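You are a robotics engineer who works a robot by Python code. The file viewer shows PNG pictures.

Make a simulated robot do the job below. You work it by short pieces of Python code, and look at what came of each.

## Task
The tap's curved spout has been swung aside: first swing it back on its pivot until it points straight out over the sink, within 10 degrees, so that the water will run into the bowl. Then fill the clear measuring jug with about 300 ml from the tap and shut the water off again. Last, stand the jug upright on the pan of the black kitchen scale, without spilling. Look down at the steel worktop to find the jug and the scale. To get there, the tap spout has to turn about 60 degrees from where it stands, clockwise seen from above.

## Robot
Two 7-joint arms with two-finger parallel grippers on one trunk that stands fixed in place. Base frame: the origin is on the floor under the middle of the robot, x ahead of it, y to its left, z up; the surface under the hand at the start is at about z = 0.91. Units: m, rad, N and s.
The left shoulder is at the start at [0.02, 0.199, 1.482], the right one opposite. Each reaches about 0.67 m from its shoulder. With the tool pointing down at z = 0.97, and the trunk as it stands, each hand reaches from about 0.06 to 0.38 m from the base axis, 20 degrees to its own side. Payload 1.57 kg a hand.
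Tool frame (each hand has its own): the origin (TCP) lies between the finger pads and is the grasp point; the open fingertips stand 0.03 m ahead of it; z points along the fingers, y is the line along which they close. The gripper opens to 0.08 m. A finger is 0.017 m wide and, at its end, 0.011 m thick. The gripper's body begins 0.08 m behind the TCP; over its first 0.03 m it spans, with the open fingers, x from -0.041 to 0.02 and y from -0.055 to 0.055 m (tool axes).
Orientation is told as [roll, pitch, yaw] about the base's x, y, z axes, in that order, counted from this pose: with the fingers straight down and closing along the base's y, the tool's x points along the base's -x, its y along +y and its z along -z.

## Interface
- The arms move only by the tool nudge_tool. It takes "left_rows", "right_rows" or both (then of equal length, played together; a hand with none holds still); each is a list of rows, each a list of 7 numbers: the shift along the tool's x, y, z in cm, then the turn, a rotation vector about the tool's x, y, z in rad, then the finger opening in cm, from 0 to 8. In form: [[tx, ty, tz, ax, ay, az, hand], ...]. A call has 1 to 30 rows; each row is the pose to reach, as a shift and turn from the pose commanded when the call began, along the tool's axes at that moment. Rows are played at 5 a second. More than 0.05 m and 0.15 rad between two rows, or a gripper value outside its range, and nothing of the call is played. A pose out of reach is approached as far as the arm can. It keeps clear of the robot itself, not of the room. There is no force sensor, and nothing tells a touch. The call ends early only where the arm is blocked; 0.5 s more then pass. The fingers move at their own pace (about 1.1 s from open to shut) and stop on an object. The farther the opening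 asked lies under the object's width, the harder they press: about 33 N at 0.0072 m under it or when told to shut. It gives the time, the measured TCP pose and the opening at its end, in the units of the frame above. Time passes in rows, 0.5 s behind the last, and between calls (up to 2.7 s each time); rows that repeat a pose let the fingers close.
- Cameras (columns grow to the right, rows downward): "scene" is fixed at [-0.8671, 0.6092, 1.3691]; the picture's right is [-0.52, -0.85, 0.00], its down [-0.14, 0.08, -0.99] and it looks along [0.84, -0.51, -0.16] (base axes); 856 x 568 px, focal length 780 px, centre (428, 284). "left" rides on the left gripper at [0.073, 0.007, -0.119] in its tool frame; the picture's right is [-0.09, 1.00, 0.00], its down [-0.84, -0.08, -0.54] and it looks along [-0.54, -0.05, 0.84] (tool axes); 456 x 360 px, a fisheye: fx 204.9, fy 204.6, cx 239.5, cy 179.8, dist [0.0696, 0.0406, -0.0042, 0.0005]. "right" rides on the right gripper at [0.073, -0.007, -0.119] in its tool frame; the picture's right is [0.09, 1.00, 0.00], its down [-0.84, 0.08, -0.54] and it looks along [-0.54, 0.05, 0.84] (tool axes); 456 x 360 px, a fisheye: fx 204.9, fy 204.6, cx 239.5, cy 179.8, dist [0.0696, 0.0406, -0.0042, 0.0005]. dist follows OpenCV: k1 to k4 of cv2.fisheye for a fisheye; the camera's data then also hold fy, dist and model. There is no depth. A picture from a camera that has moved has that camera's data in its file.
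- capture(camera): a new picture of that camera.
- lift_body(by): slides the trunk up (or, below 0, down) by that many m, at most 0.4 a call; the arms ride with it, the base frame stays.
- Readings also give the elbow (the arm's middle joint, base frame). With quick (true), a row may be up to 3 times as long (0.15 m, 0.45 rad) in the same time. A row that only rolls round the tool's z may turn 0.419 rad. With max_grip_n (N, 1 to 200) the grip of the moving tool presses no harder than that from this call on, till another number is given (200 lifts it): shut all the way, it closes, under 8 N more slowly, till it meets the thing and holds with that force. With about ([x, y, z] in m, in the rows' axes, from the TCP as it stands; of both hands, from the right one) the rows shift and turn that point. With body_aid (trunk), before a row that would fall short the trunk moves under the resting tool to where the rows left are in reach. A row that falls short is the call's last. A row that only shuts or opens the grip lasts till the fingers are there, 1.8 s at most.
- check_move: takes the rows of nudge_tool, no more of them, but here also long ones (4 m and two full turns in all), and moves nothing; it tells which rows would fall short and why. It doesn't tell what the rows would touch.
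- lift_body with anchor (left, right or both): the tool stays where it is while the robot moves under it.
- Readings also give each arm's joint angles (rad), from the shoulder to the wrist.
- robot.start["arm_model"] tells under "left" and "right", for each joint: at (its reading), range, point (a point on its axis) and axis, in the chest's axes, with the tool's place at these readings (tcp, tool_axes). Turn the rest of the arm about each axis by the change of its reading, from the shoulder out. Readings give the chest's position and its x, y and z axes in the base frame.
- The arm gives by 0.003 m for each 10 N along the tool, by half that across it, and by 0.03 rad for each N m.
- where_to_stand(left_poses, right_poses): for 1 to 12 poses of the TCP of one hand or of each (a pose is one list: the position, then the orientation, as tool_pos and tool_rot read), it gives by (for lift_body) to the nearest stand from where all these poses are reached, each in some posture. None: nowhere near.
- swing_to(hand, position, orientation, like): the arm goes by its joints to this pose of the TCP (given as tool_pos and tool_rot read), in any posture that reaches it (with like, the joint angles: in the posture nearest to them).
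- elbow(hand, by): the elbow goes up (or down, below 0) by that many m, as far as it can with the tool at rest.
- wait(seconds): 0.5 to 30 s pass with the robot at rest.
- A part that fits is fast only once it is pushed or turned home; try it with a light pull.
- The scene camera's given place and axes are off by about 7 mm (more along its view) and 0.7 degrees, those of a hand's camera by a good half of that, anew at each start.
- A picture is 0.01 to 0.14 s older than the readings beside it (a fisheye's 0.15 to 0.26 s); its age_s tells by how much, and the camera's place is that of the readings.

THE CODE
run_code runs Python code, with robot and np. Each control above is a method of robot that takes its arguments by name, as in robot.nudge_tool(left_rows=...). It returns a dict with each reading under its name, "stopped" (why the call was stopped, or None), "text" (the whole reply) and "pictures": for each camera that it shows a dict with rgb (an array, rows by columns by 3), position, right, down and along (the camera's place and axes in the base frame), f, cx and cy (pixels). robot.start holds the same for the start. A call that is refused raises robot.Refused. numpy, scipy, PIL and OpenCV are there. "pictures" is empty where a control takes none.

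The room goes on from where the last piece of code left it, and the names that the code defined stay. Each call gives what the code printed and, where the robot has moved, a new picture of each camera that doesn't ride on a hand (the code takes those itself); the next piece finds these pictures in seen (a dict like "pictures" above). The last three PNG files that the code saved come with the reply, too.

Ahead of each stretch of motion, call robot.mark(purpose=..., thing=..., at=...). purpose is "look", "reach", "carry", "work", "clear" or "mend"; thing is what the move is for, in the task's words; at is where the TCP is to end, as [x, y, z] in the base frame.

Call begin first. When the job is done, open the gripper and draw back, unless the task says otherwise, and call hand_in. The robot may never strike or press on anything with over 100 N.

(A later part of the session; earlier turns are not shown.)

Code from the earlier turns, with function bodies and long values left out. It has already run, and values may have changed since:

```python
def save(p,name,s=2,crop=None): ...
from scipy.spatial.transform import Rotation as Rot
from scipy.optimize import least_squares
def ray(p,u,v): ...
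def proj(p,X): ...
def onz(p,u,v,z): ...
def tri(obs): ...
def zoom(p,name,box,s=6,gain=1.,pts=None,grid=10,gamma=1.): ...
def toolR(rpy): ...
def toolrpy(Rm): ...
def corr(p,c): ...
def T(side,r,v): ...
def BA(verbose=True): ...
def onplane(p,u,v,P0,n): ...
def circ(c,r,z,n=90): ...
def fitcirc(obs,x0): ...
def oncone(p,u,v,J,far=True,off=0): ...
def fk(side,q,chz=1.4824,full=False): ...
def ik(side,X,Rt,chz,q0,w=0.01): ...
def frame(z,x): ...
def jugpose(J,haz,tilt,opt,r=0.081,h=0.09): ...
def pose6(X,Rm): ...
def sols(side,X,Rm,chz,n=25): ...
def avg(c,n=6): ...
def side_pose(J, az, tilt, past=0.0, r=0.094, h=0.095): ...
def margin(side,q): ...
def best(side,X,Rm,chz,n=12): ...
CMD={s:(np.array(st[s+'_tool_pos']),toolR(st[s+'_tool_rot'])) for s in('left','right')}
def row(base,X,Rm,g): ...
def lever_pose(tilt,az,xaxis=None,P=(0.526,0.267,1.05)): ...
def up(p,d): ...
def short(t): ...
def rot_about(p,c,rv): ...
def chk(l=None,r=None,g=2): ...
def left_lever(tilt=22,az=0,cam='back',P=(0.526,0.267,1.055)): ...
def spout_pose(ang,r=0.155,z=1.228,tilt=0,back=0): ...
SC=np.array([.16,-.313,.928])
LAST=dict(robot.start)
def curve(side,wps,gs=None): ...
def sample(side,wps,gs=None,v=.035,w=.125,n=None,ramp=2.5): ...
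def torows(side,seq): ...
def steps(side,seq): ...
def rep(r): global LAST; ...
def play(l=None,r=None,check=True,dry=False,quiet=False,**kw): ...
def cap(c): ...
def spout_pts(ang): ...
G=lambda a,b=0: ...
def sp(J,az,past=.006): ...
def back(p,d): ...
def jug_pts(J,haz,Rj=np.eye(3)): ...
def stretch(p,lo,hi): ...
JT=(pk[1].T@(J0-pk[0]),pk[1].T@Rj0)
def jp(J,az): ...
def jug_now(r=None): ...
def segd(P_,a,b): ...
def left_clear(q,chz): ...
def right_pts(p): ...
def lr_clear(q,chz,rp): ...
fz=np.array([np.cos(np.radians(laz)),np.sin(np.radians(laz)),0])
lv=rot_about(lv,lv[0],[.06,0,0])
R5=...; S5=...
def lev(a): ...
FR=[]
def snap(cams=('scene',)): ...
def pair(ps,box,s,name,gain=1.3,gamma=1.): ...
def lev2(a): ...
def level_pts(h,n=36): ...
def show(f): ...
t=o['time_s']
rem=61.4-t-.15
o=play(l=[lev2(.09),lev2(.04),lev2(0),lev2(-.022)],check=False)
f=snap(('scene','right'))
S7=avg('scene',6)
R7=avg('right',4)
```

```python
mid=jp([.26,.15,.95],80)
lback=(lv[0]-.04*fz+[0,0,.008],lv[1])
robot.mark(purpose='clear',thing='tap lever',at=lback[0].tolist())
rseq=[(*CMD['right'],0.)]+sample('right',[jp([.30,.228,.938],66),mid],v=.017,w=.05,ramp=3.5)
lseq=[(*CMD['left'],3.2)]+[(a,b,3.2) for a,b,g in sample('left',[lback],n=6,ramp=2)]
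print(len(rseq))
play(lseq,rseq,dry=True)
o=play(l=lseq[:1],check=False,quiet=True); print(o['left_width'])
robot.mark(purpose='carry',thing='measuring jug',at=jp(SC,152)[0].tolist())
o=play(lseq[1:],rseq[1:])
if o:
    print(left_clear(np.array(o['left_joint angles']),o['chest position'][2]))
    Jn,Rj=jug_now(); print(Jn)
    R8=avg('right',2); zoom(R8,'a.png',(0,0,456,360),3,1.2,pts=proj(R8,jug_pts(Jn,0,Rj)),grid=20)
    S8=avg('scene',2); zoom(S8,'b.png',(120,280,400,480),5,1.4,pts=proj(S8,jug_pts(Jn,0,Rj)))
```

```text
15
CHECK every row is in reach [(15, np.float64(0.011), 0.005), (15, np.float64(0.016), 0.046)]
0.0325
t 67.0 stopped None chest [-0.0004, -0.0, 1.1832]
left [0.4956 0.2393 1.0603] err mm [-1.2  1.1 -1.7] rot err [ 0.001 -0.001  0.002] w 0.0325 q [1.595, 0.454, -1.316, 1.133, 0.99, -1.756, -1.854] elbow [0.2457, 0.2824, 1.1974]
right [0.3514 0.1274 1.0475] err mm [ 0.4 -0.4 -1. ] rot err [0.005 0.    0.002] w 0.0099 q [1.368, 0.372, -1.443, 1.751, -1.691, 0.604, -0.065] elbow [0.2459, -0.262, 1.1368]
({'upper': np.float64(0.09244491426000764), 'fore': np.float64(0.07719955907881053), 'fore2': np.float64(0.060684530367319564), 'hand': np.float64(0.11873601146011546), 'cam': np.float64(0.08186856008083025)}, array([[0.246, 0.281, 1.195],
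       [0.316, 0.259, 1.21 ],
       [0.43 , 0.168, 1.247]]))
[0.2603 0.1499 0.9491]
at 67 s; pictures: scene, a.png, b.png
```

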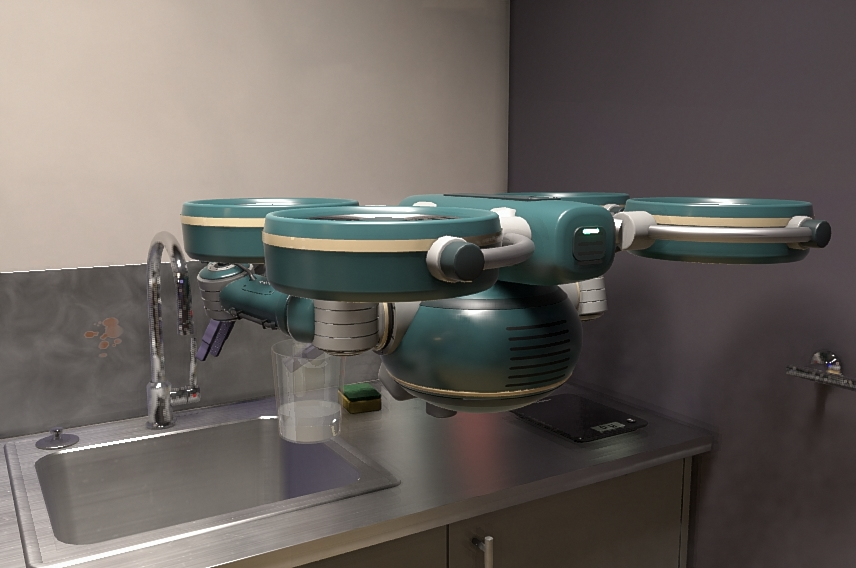

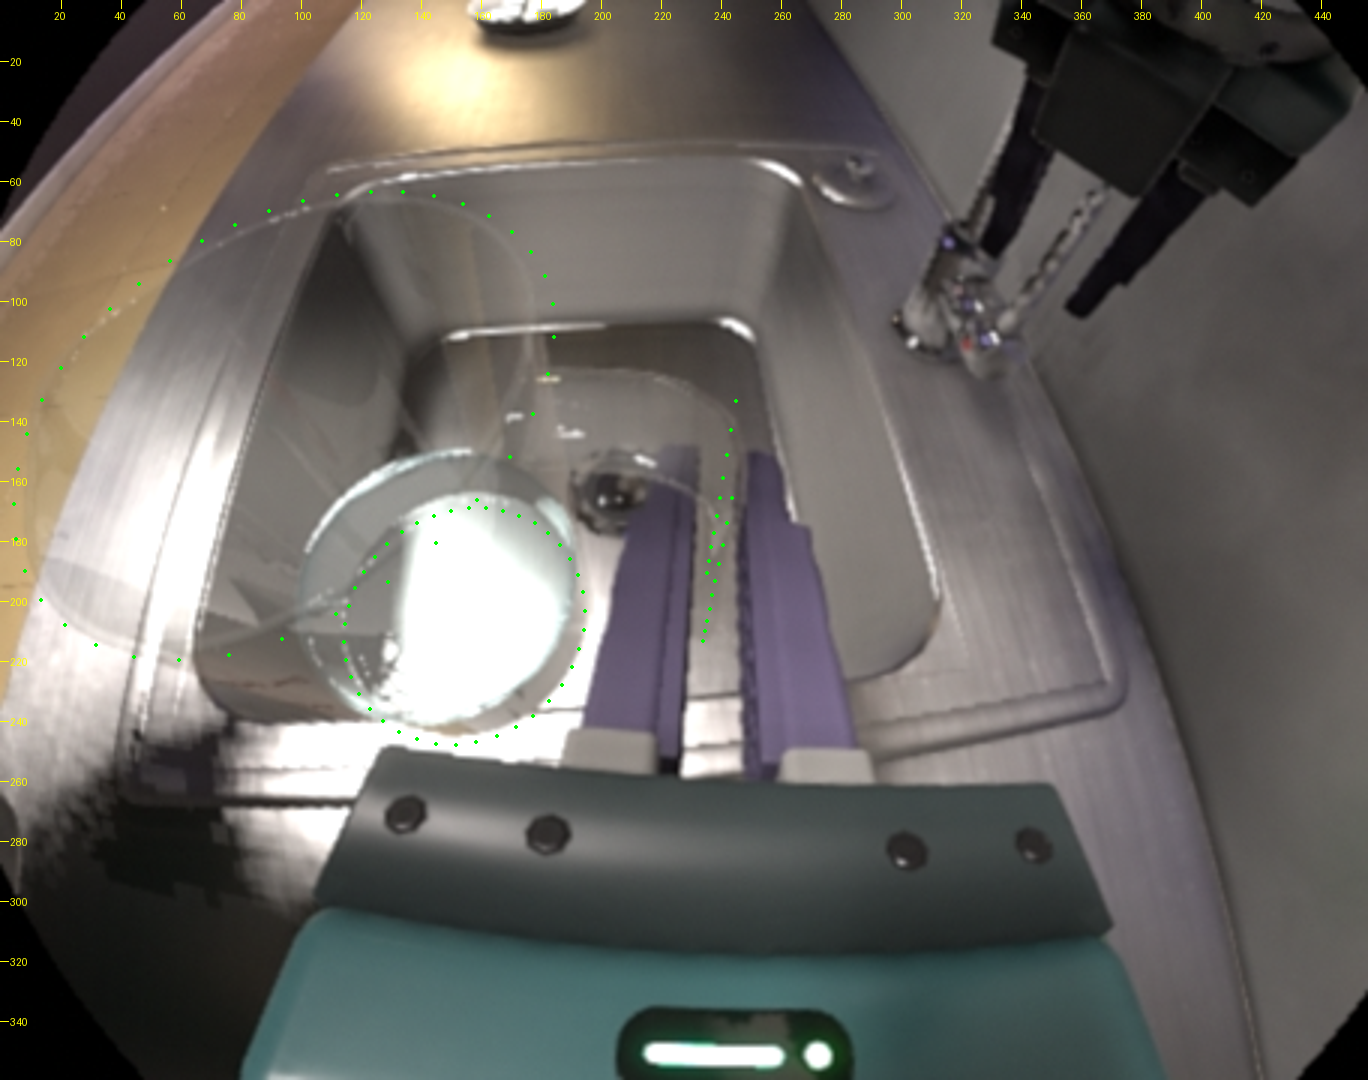

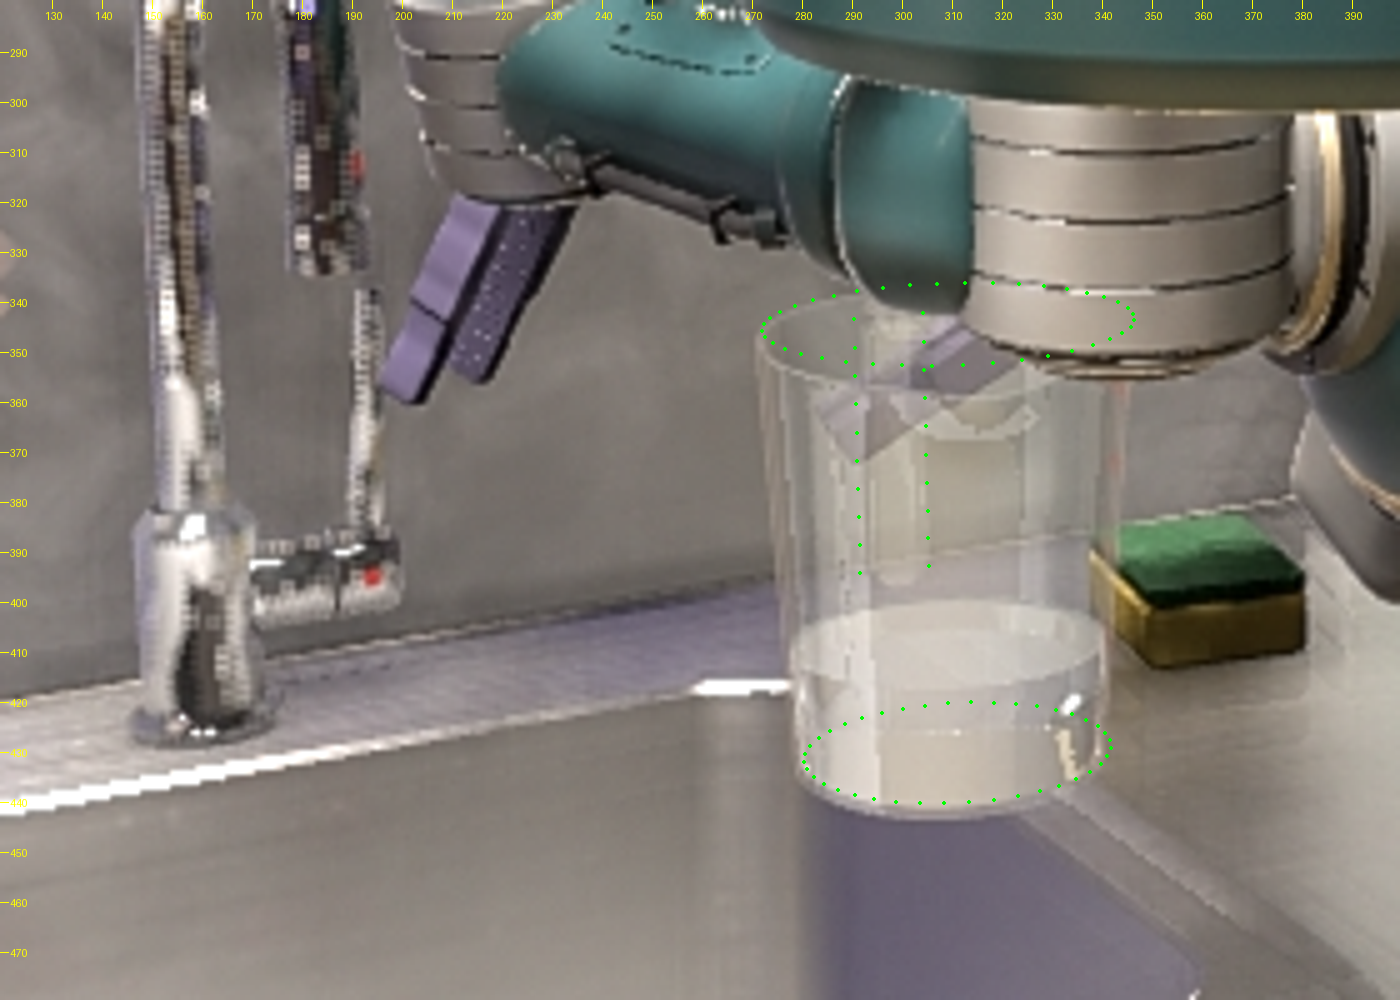

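```python
S8=avg('scene',8); R8=avg('right',6)
zoom(S8,'a.png',(262,328,356,452),10,1.5,gamma=1.3)
zoom(S7,'b.png',(150,355,244,485),9,1.5,gamma=1.3)
zoom(S5,'c.png',(150,355,244,485),9,1.5,gamma=1.3)
```

```text
at 67 s; pictures: a.png, b.png, c.png
```

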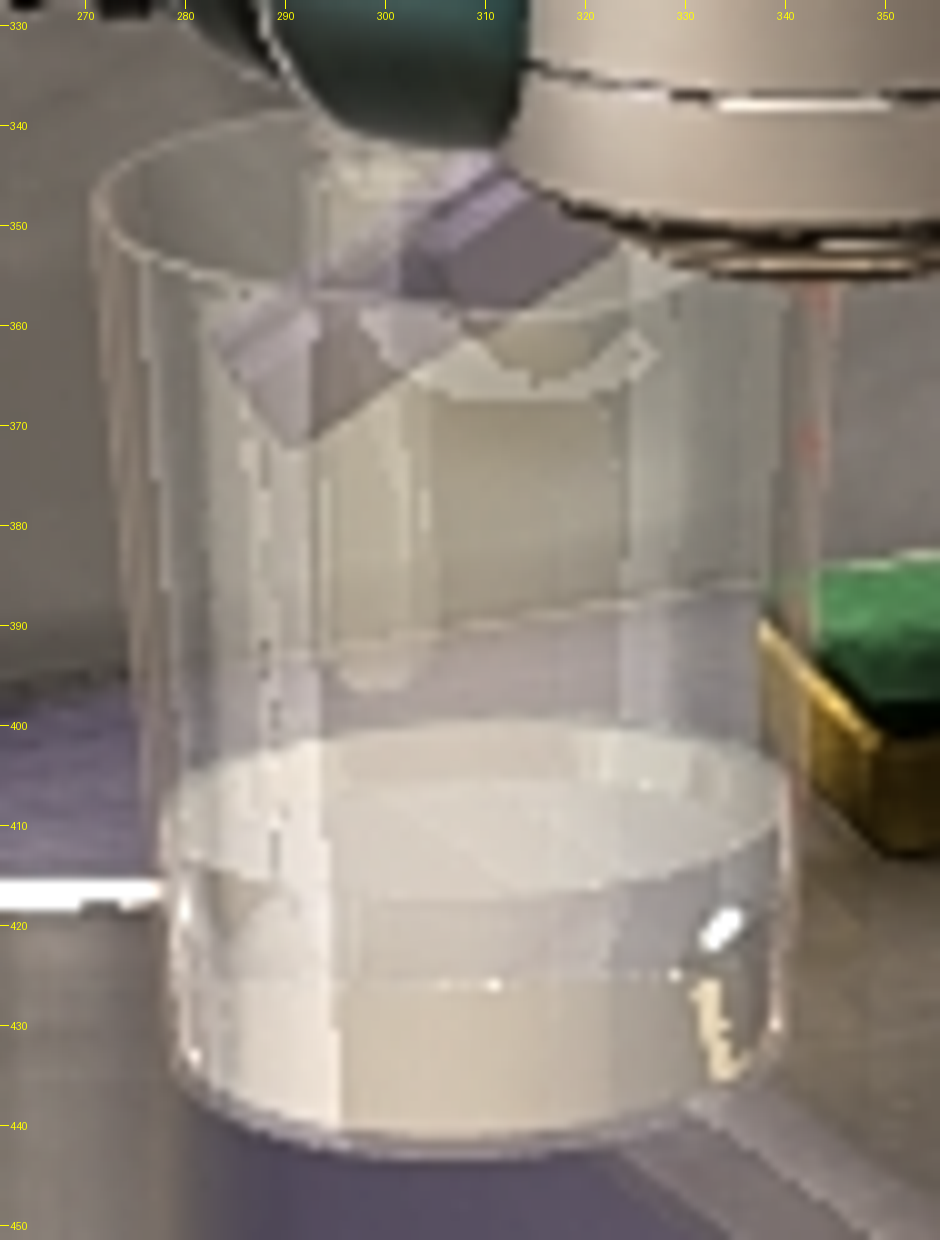

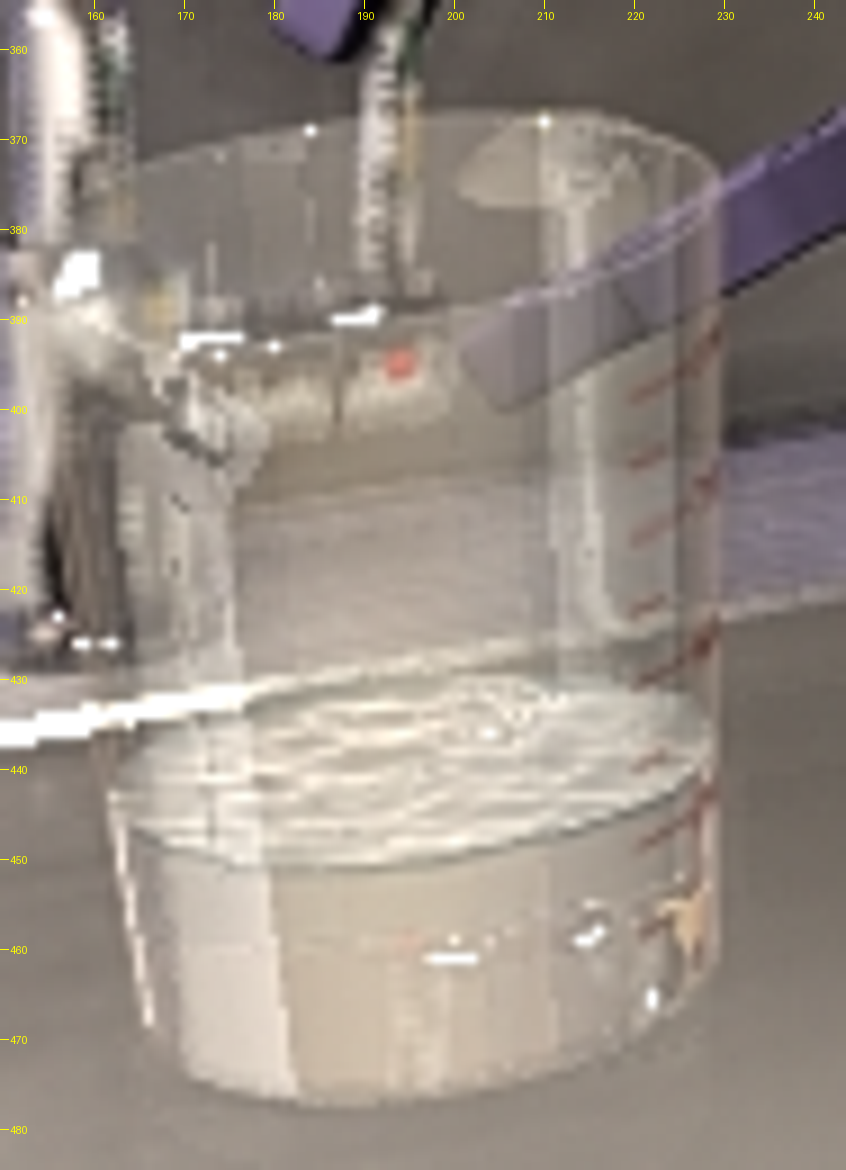

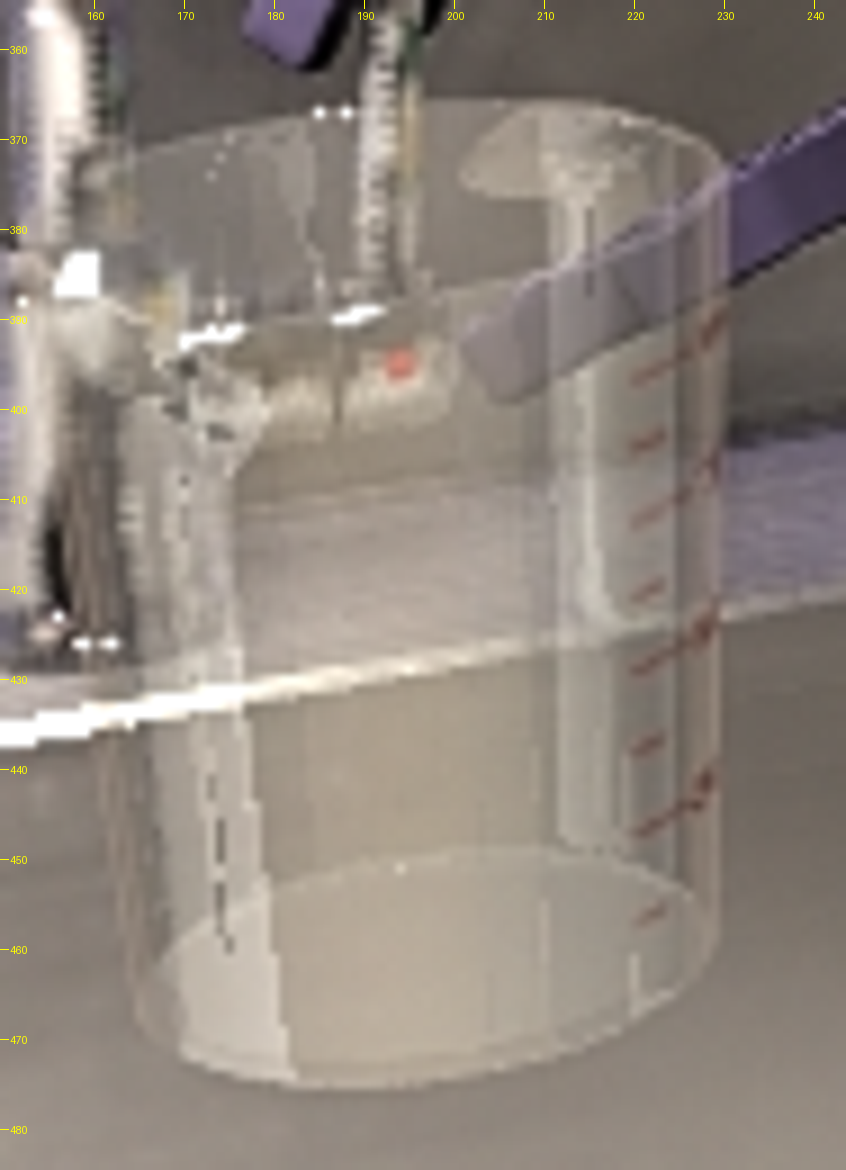

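```python
def fitjug(p,J,Rj,base,rim,water,sides=()):
    def model(x):
        Rr=Rot.from_rotvec([x[3],x[4],0]).as_matrix(); c=J+x[:3]
        B=c+circ([0,0],.0494,0,720)@Rr.T; Rm_=c+circ([0,0],.059,.143,720)@Rr.T
        wc=c+Rr@[0,0,x[5]]; W=circ(wc,x[6],wc[2],720)
        return B,Rm_,W
    def f(x):
        r=[]
        for C,pts in zip(model(x),(base,rim,water)):
            uu=proj(p,C); a=uu; b=np.roll(uu,1,0)
            for uv in pts:
                t=np.clip(((uv-a)*(b-a)).sum(1)/((b-a)**2).sum(1),0,1); r.append(np.linalg.norm(a+t[:,None]*(b-a)-uv,axis=1).min()/.4)
        return np.r_[r,x[:2]/.004,x[2]/.01,(x[6]-.0502)/.001]
    o=least_squares(f,[0,0,-.004,0,0,.042,.05],x_scale=[.001]*3+[.01]*2+[.001]*2); return o.x,np.abs(o.fun).max()
def vol(h):  # from the printed lines
    return np.interp(h,[.0205,.0369,.0521,.0672],[125,250,375,500])
Jn,Rj=jug_now()
x,e=fitjug(S8,Jn,Rj,[(283,438),(290,441.3),(300,443.2),(310,443.2),(320,442),(330,438.8),(337,434.5)],[(270.5,348),(274,343.5),(281,340.3),(290,338.3),(274,352.3),(282,355.3),(292,357)],[(279,409),(284,404.3),(293,401.3),(303,399.7),(313,399.3),(323,400),(333,402.5),(339,406.5),(335,412),(326,415.3),(315,417),(303,417.2),(293,416.3),(284,414)])
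print(x,e,'vol',vol(x[5])); X8=x
J7=np.array([.3335,.318,.904])
x,e=fitjug(S7,J7,None,[(170,474),(178,476.8),(188,477.5),(198,476.8),(210,474),(220,470),(228,463.5)],[(167,372),(178,369),(190,367.3),(203,366.7),(215,367.7),(225,371),(229.5,375),(222,381.5),(210,386.3),(198,389)],[(165,446.3),(175,450),(186,451),(196,450.3),(208,447.8),(220,444.3),(228,439.5),(222,431.5),(212,430),(200,429.7),(185,431.5),(170,436)])
print(x,e,'vol',vol(x[5]))
```

```text
[ 0.0027  0.0019 -0.0022 -0.013  -0.0612  0.0393  0.0482] 2.0238817168677508 vol 269.4921550933397
[-0.005  -0.0009 -0.001  -0.0466 -0.0333  0.0407  0.0495] 2.129194089664106 vol 281.5675812897807
at 67 s; pictures: none, as the robot has not moved
```

```python
def mark_h(p,J,x,uv,off=0.):
    Rr=Rot.from_rotvec([x[3],x[4],0]).as_matrix(); c=J+x[:3]
    o,d=ray(p,*uv); ts=np.linspace(1.1,1.5,8000); X=(o+ts[:,None]*d-c)@Rr
    g=np.hypot(X[:,0],X[:,1])-(.0494+off+X[:,2]*.0664); i=np.where(np.diff(np.sign(g)))[0][0]
    return round(X[i,2],4),round(np.degrees(np.arctan2(X[i,1],X[i,0])))
for uv in [(222,457.7),(222,448.1),(221.5,439.3),(222,430),(221.5,422),(221.5,414),(221.5,405.7),(221.5,398.3)]: print(uv,mark_h(S7,J7,x,uv))
print('water edge',mark_h(S7,J7,x,(222,443.5),-.002))
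# the water's level in the hand camera, which looks down on it
for nm,p,pts in [('R8',R8,None)]:
    zoom(R8,'a.png',(85,135,205,255),9,1.0,gamma=1.3)
zoom(FR[-2]['scene'],'b.png',(200,425,235,470),24,1.5,gamma=1.3,grid=5)
zoom(S7,'c.png',(200,425,235,470),24,1.5,gamma=1.3,grid=5)
```

```text
(222, 457.7) (np.float64(0.0187), -147)
(222, 448.1) (np.float64(0.0348), -146)
(221.5, 439.3) (np.float64(0.0499), -147)
(222, 430) (np.float64(0.0648), -145)
(221.5, 422) (np.float64(0.0784), -146)
(221.5, 414) (np.float64(0.0915), -145)
(221.5, 405.7) (np.float64(0.105), -145)
(221.5, 398.3) (np.float64(0.117), -144)
water edge (np.float64(0.0411), -143)
at 67 s; pictures: a.png, b.png, c.png
```

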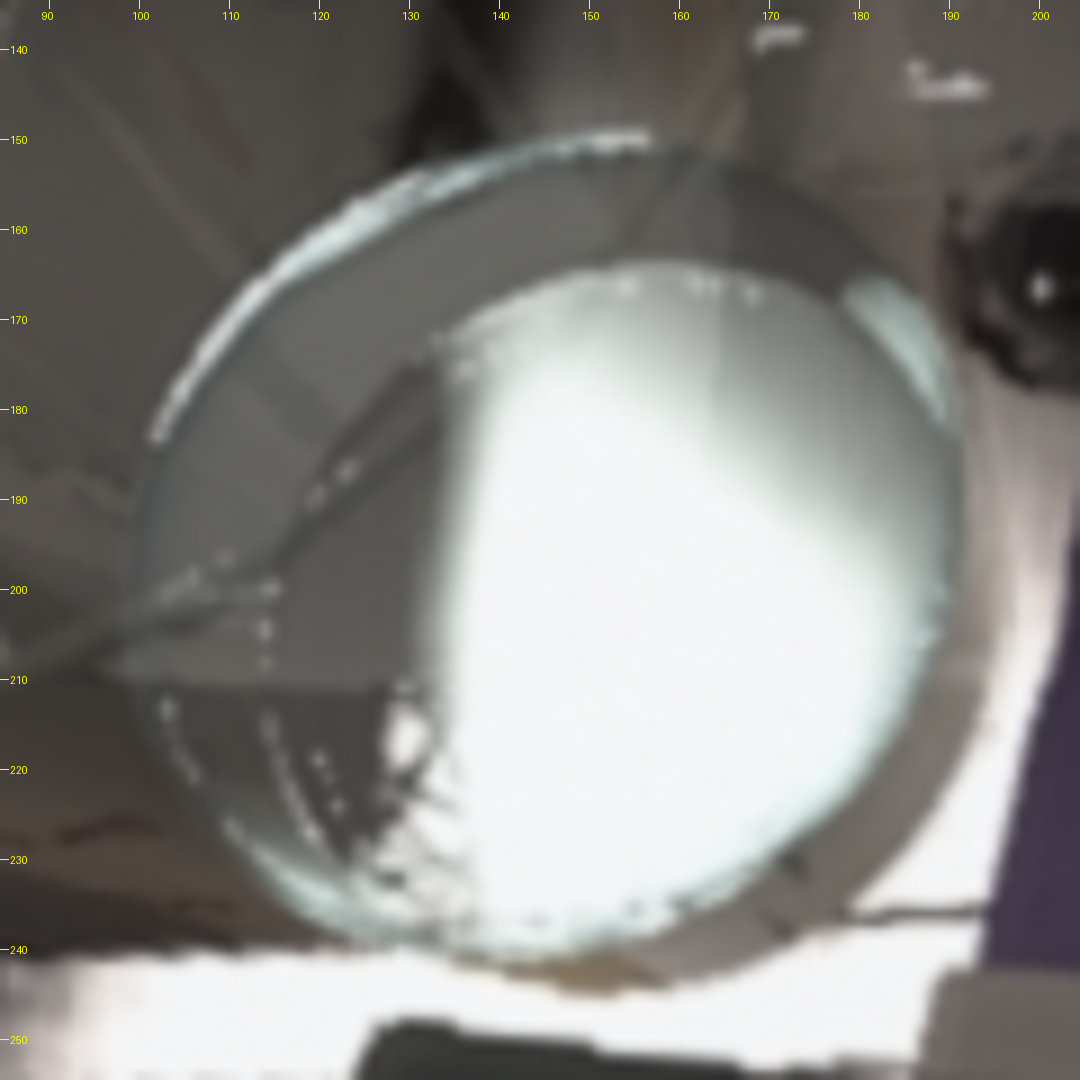

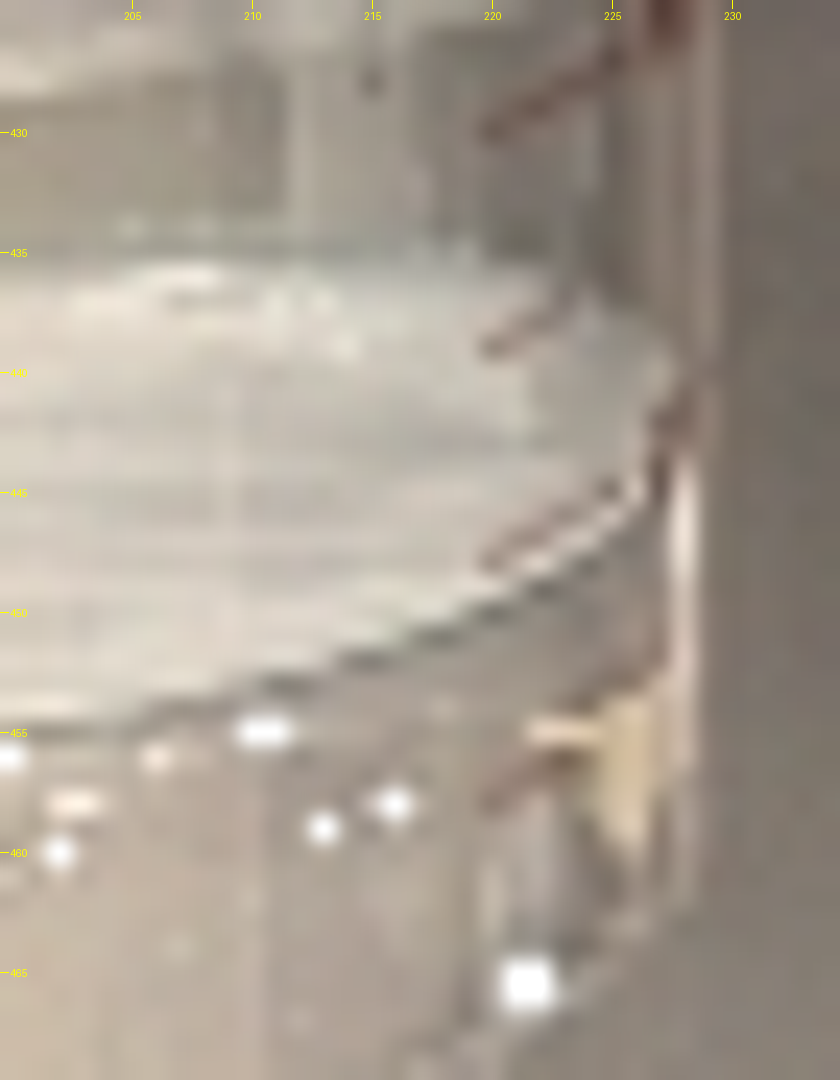

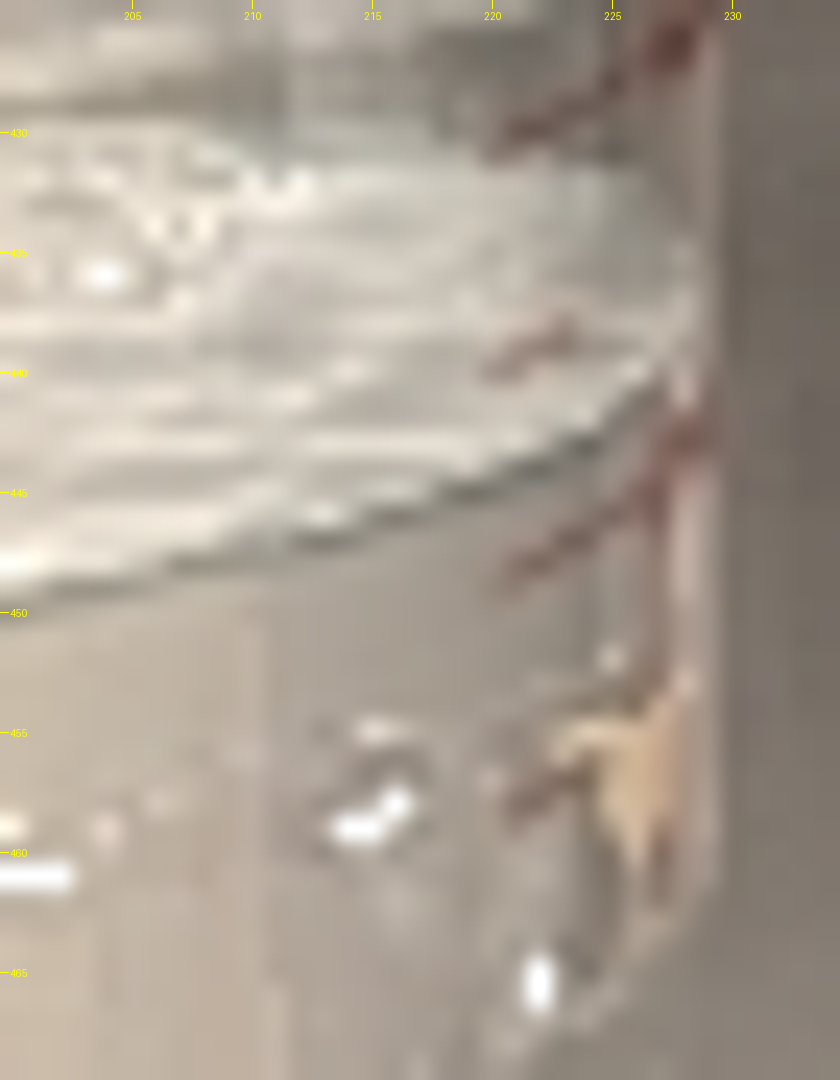

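```python
# jug sag in the hand: 0.04 rad about the strap
g=np.array([.094,0,.095]); Rs=Rot.from_rotvec([0,-.04,0]).as_matrix()
JT0=JT; JT=(JT0[0]+JT0[1]@(g-Rs@g),JT0[1]@Rs)
print(jug_now())
robot.mark(purpose='carry',thing='measuring jug',at=jp(SC,152)[0].tolist())
z0=LAST['chest position'][2]
o=robot.lift_body(by=.165,anchor='right'); dz=o['chest position'][2]-z0; print(dz,[l for l in o['text'].split('\n') if 'reach' in l or 'short' in l])
CMD['left']=up(CMD['left'],.165 if abs(dz-.165)<.003 else dz); rep(o)
for az in [145,152,160]:
    SCt=np.array([.16,-.312,.928])
    w=[jp([.215,.04,.958],102),jp([.18,-.12,.958],az-20),jp(SCt+[0,.02,.028],az),jp(SCt,az)]
    print(az,chk(None,w+[back(w[-1],.055),up(back(w[-1],.065),.1)],0),[(p[0]-.21*p[1][:,2]).round(3).tolist() for p in w+[back(w[-1],.055)]])
```

```text
(array([0.2641, 0.1493, 0.9454]), array([[ 0.9844,  0.1716, -0.0392],
       [-0.1717,  0.9852,  0.002 ],
       [ 0.039 ,  0.0048,  0.9992]]))
0.16280000000000006 []
t 70.1 stopped None chest [0.0004, -0.0013, 1.346]
left [0.4958 0.2399 1.2245] err mm [-1.   1.7 -2.5] rot err [ 0.001 -0.001  0.002] w 0.0325 q [1.616, 0.459, -1.347, 1.131, 1.018, -1.744, -1.85] elbow [0.2446, 0.283, 1.3599]
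right [0.3513 0.1292 1.0475] err mm [ 0.3  1.4 -1. ] rot err [-0.     0.001  0.001] w 0.0099 q [0.995, 0.274, -1.566, 1.398, -1.545, 0.351, -0.634] elbow [0.2163, -0.238, 1.2127]
145 every row is in reach [[0.35, -0.123, 1.161], [0.368, -0.218, 1.161], [0.37, -0.32, 1.159], [0.37, -0.34, 1.131], [0.41, -0.366, 1.159]]
152 every row is in reach [[0.35, -0.123, 1.161], [0.378, -0.194, 1.161], [0.372, -0.294, 1.159], [0.372, -0.314, 1.131], [0.414, -0.335, 1.159]]
160 every row is in reach [[0.35, -0.123, 1.161], [0.387, -0.166, 1.161], [0.37, -0.264, 1.159], [0.37, -0.284, 1.131], [0.415, -0.3, 1.159]]
at 70 s; pictures: scene
```

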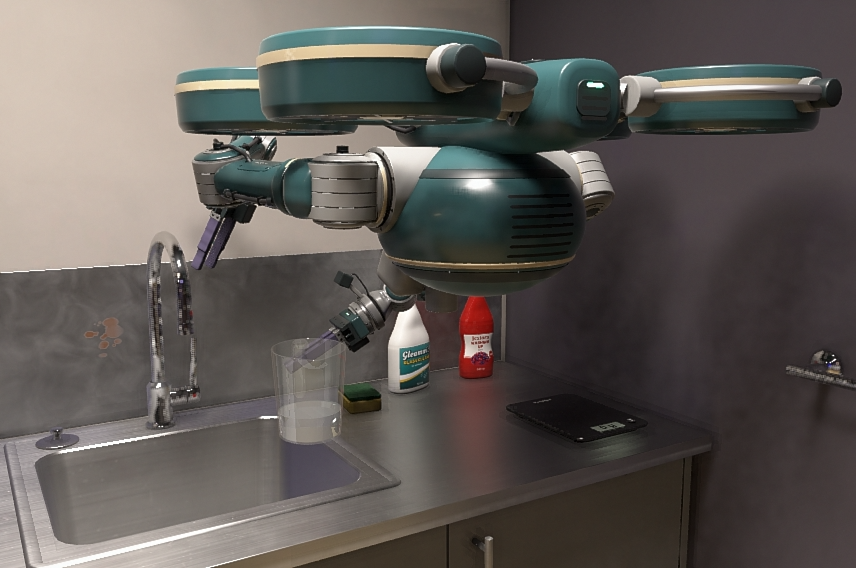

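```python
az=150; SCt=np.array([.16,-.312,.928])
seq=sample('right',[jp([.215,.04,.957],101),jp([.175,-.12,.957],127),jp([.162,-.255,.955],145),jp(SCt+[0,0,.014],az)],v=.021,w=.075,ramp=4)
print(steps('right',seq),max((p[0]-.21*p[1][:,2])[0] for p in seq))
robot.mark(purpose='carry',thing='measuring jug',at=jp(SCt,az)[0].tolist())
o=play(r=seq) if len(seq)<=30 else None
if o:
    Jn,Rj=jug_now(); print(Jn)
    R9=avg('right',3); zoom(R9,'a.png',(0,0,456,360),3,1.5,pts=proj(R9,jug_pts(Jn,0,Rj)),grid=20)
    S9=avg('scene',4); zoom(S9,'b.png',(480,290,670,460),7,2.0,pts=proj(S9,np.r_[jug_pts(Jn,0,Rj),circ(SCt,.0494,.928,24)]))
```

```text
(24, np.float64(0.021), 0.073) 0.3716931380485793
t 75.4 stopped None chest [0.0002, 0.001, 1.3473]
left [0.4956 0.2395 1.2244] err mm [-1.2  1.3 -2.6] rot err [ 0.002 -0.002  0.002] w 0.0325 q [1.613, 0.459, -1.349, 1.134, 1.016, -1.742, -1.847] elbow [0.2468, 0.2793, 1.3641]
right [ 0.2115 -0.2331  1.0395] err mm [-0.6  0.8 -1. ] rot err [ 0.002 -0.    -0.004] w 0.0099 q [0.951, 0.792, -1.382, 1.058, -1.119, 1.925, -2.346] elbow [0.1757, -0.3513, 1.2439]
[ 0.1592 -0.3108  0.9408]
at 75 s; pictures: scene, a.png, b.png
```

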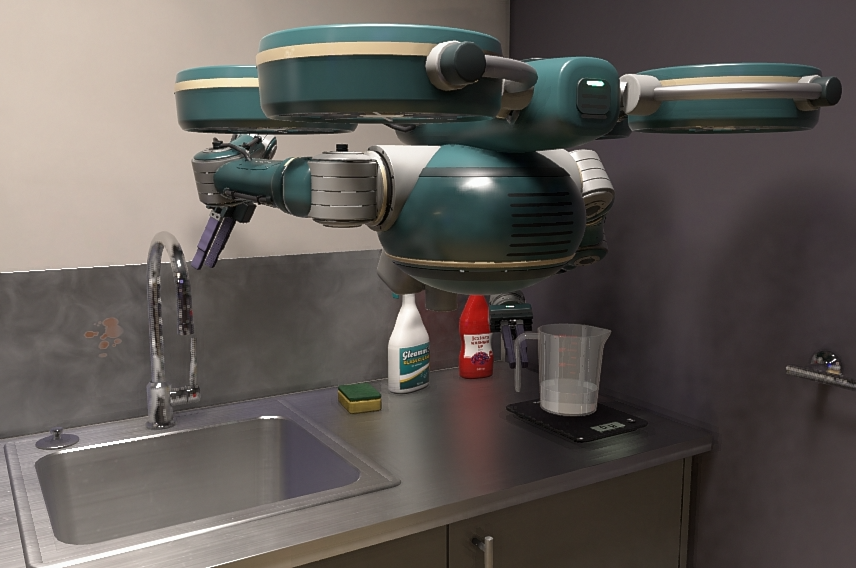

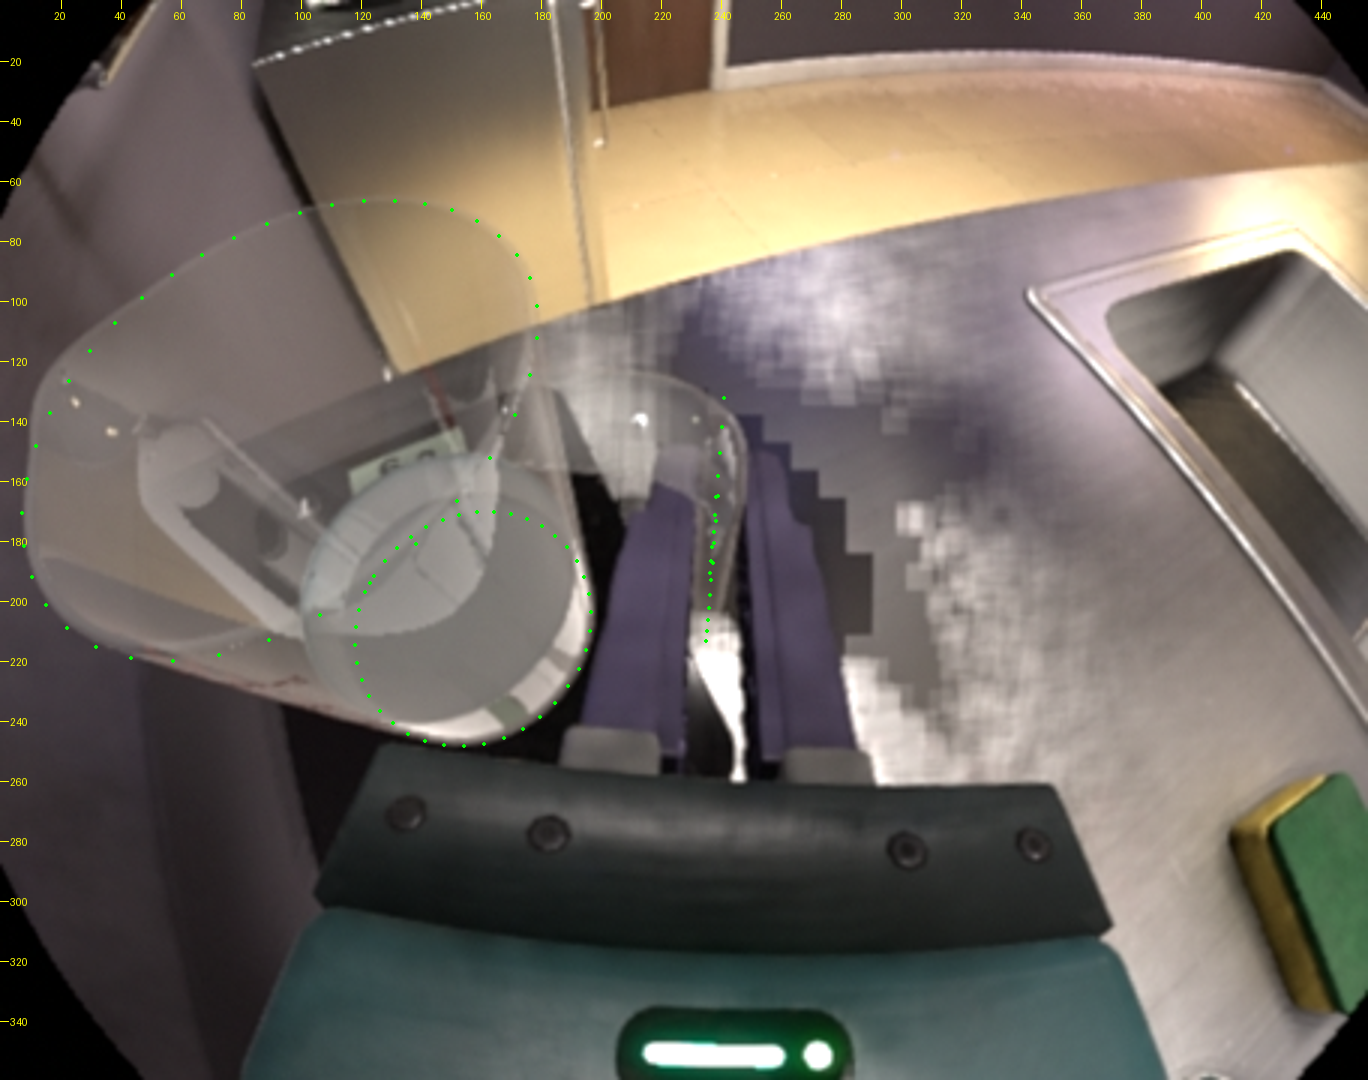

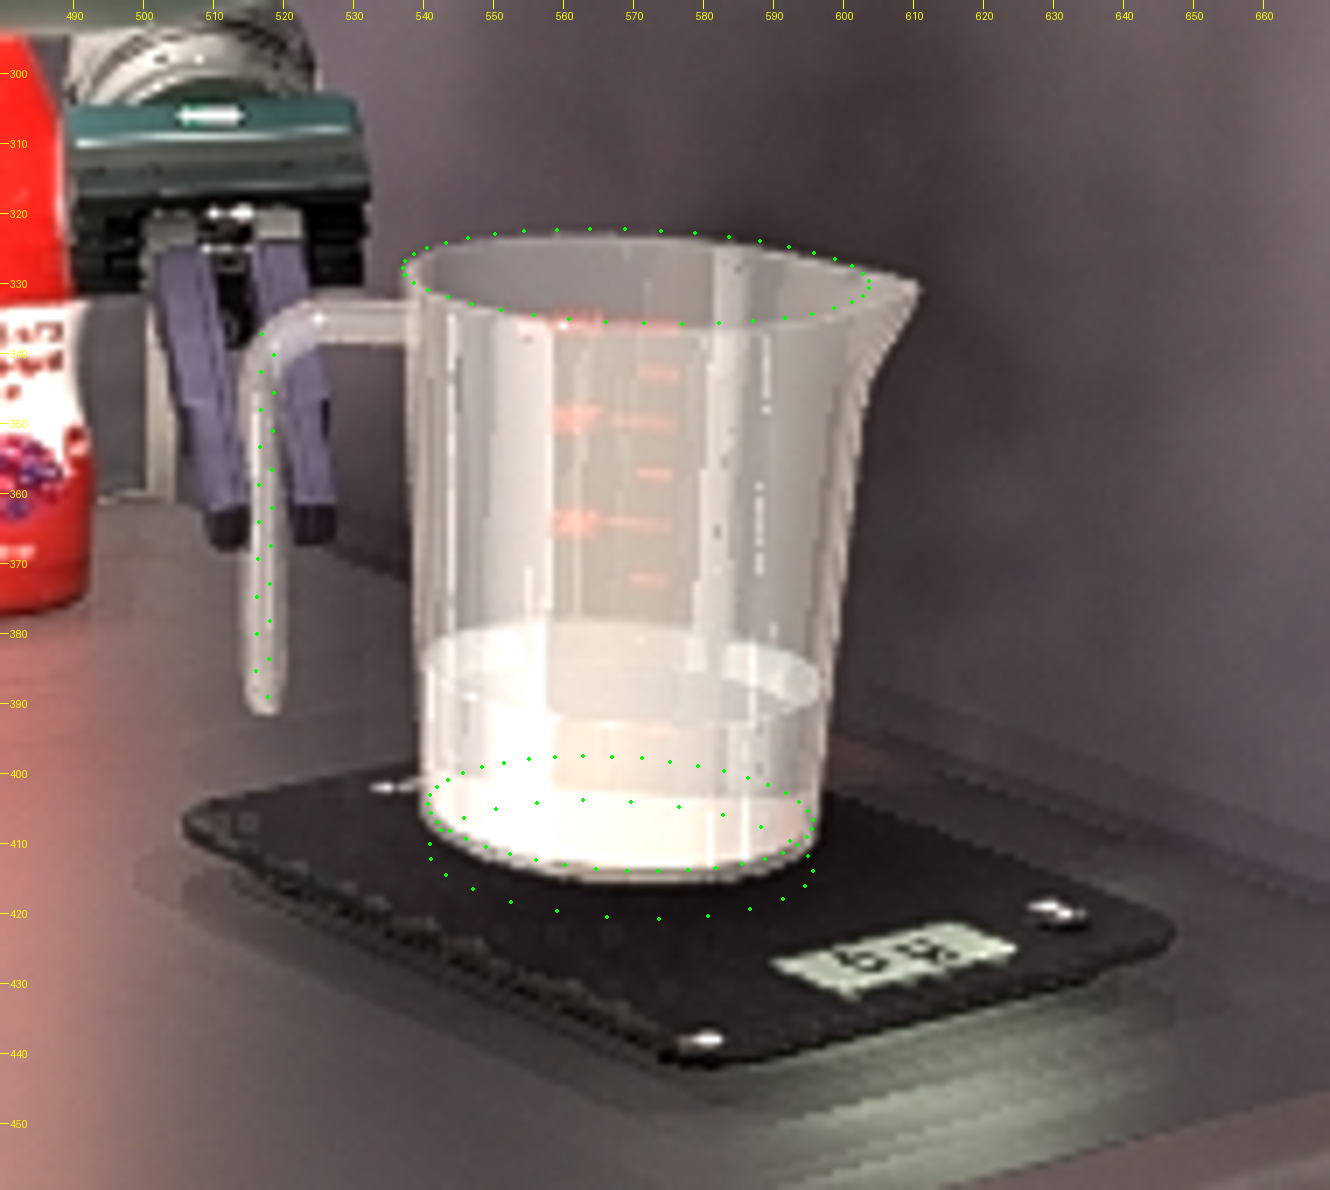

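```python
put=jp(SCt+[0,0,-.0005],az)
seq=sample('right',[put],n=5,ramp=2)
o=play(r=seq)
Jn,Rj=jug_now(); print(Jn)
S10=avg('scene',4); zoom(S10,'b.png',(480,290,670,460),7,1.6,pts=proj(S10,circ(SCt,.0494,.928,24)))
R10=avg('right',3); zoom(R10,'a.png',(0,40,300,280),4,1.5,grid=20)
```

```text
t 76.7 stopped None chest [0.0004, 0.001, 1.3475]
left [0.4958 0.2395 1.2245] err mm [-1.   1.3 -2.5] rot err [ 0.002 -0.002  0.002] w 0.0325 q [1.613, 0.459, -1.349, 1.134, 1.016, -1.742, -1.847] elbow [0.2468, 0.2793, 1.3641]
right [ 0.2119 -0.2324  1.0272] err mm [-0.2  1.5  1.2] rot err [-0.006  0.009 -0.002] w 0.0099 q [0.935, 0.749, -1.393, 0.979, -1.14, 1.922, -2.384] elbow [0.1778, -0.3411, 1.2393]
[ 0.1588 -0.311   0.9297]
at 77 s; pictures: scene, b.png, a.png
```

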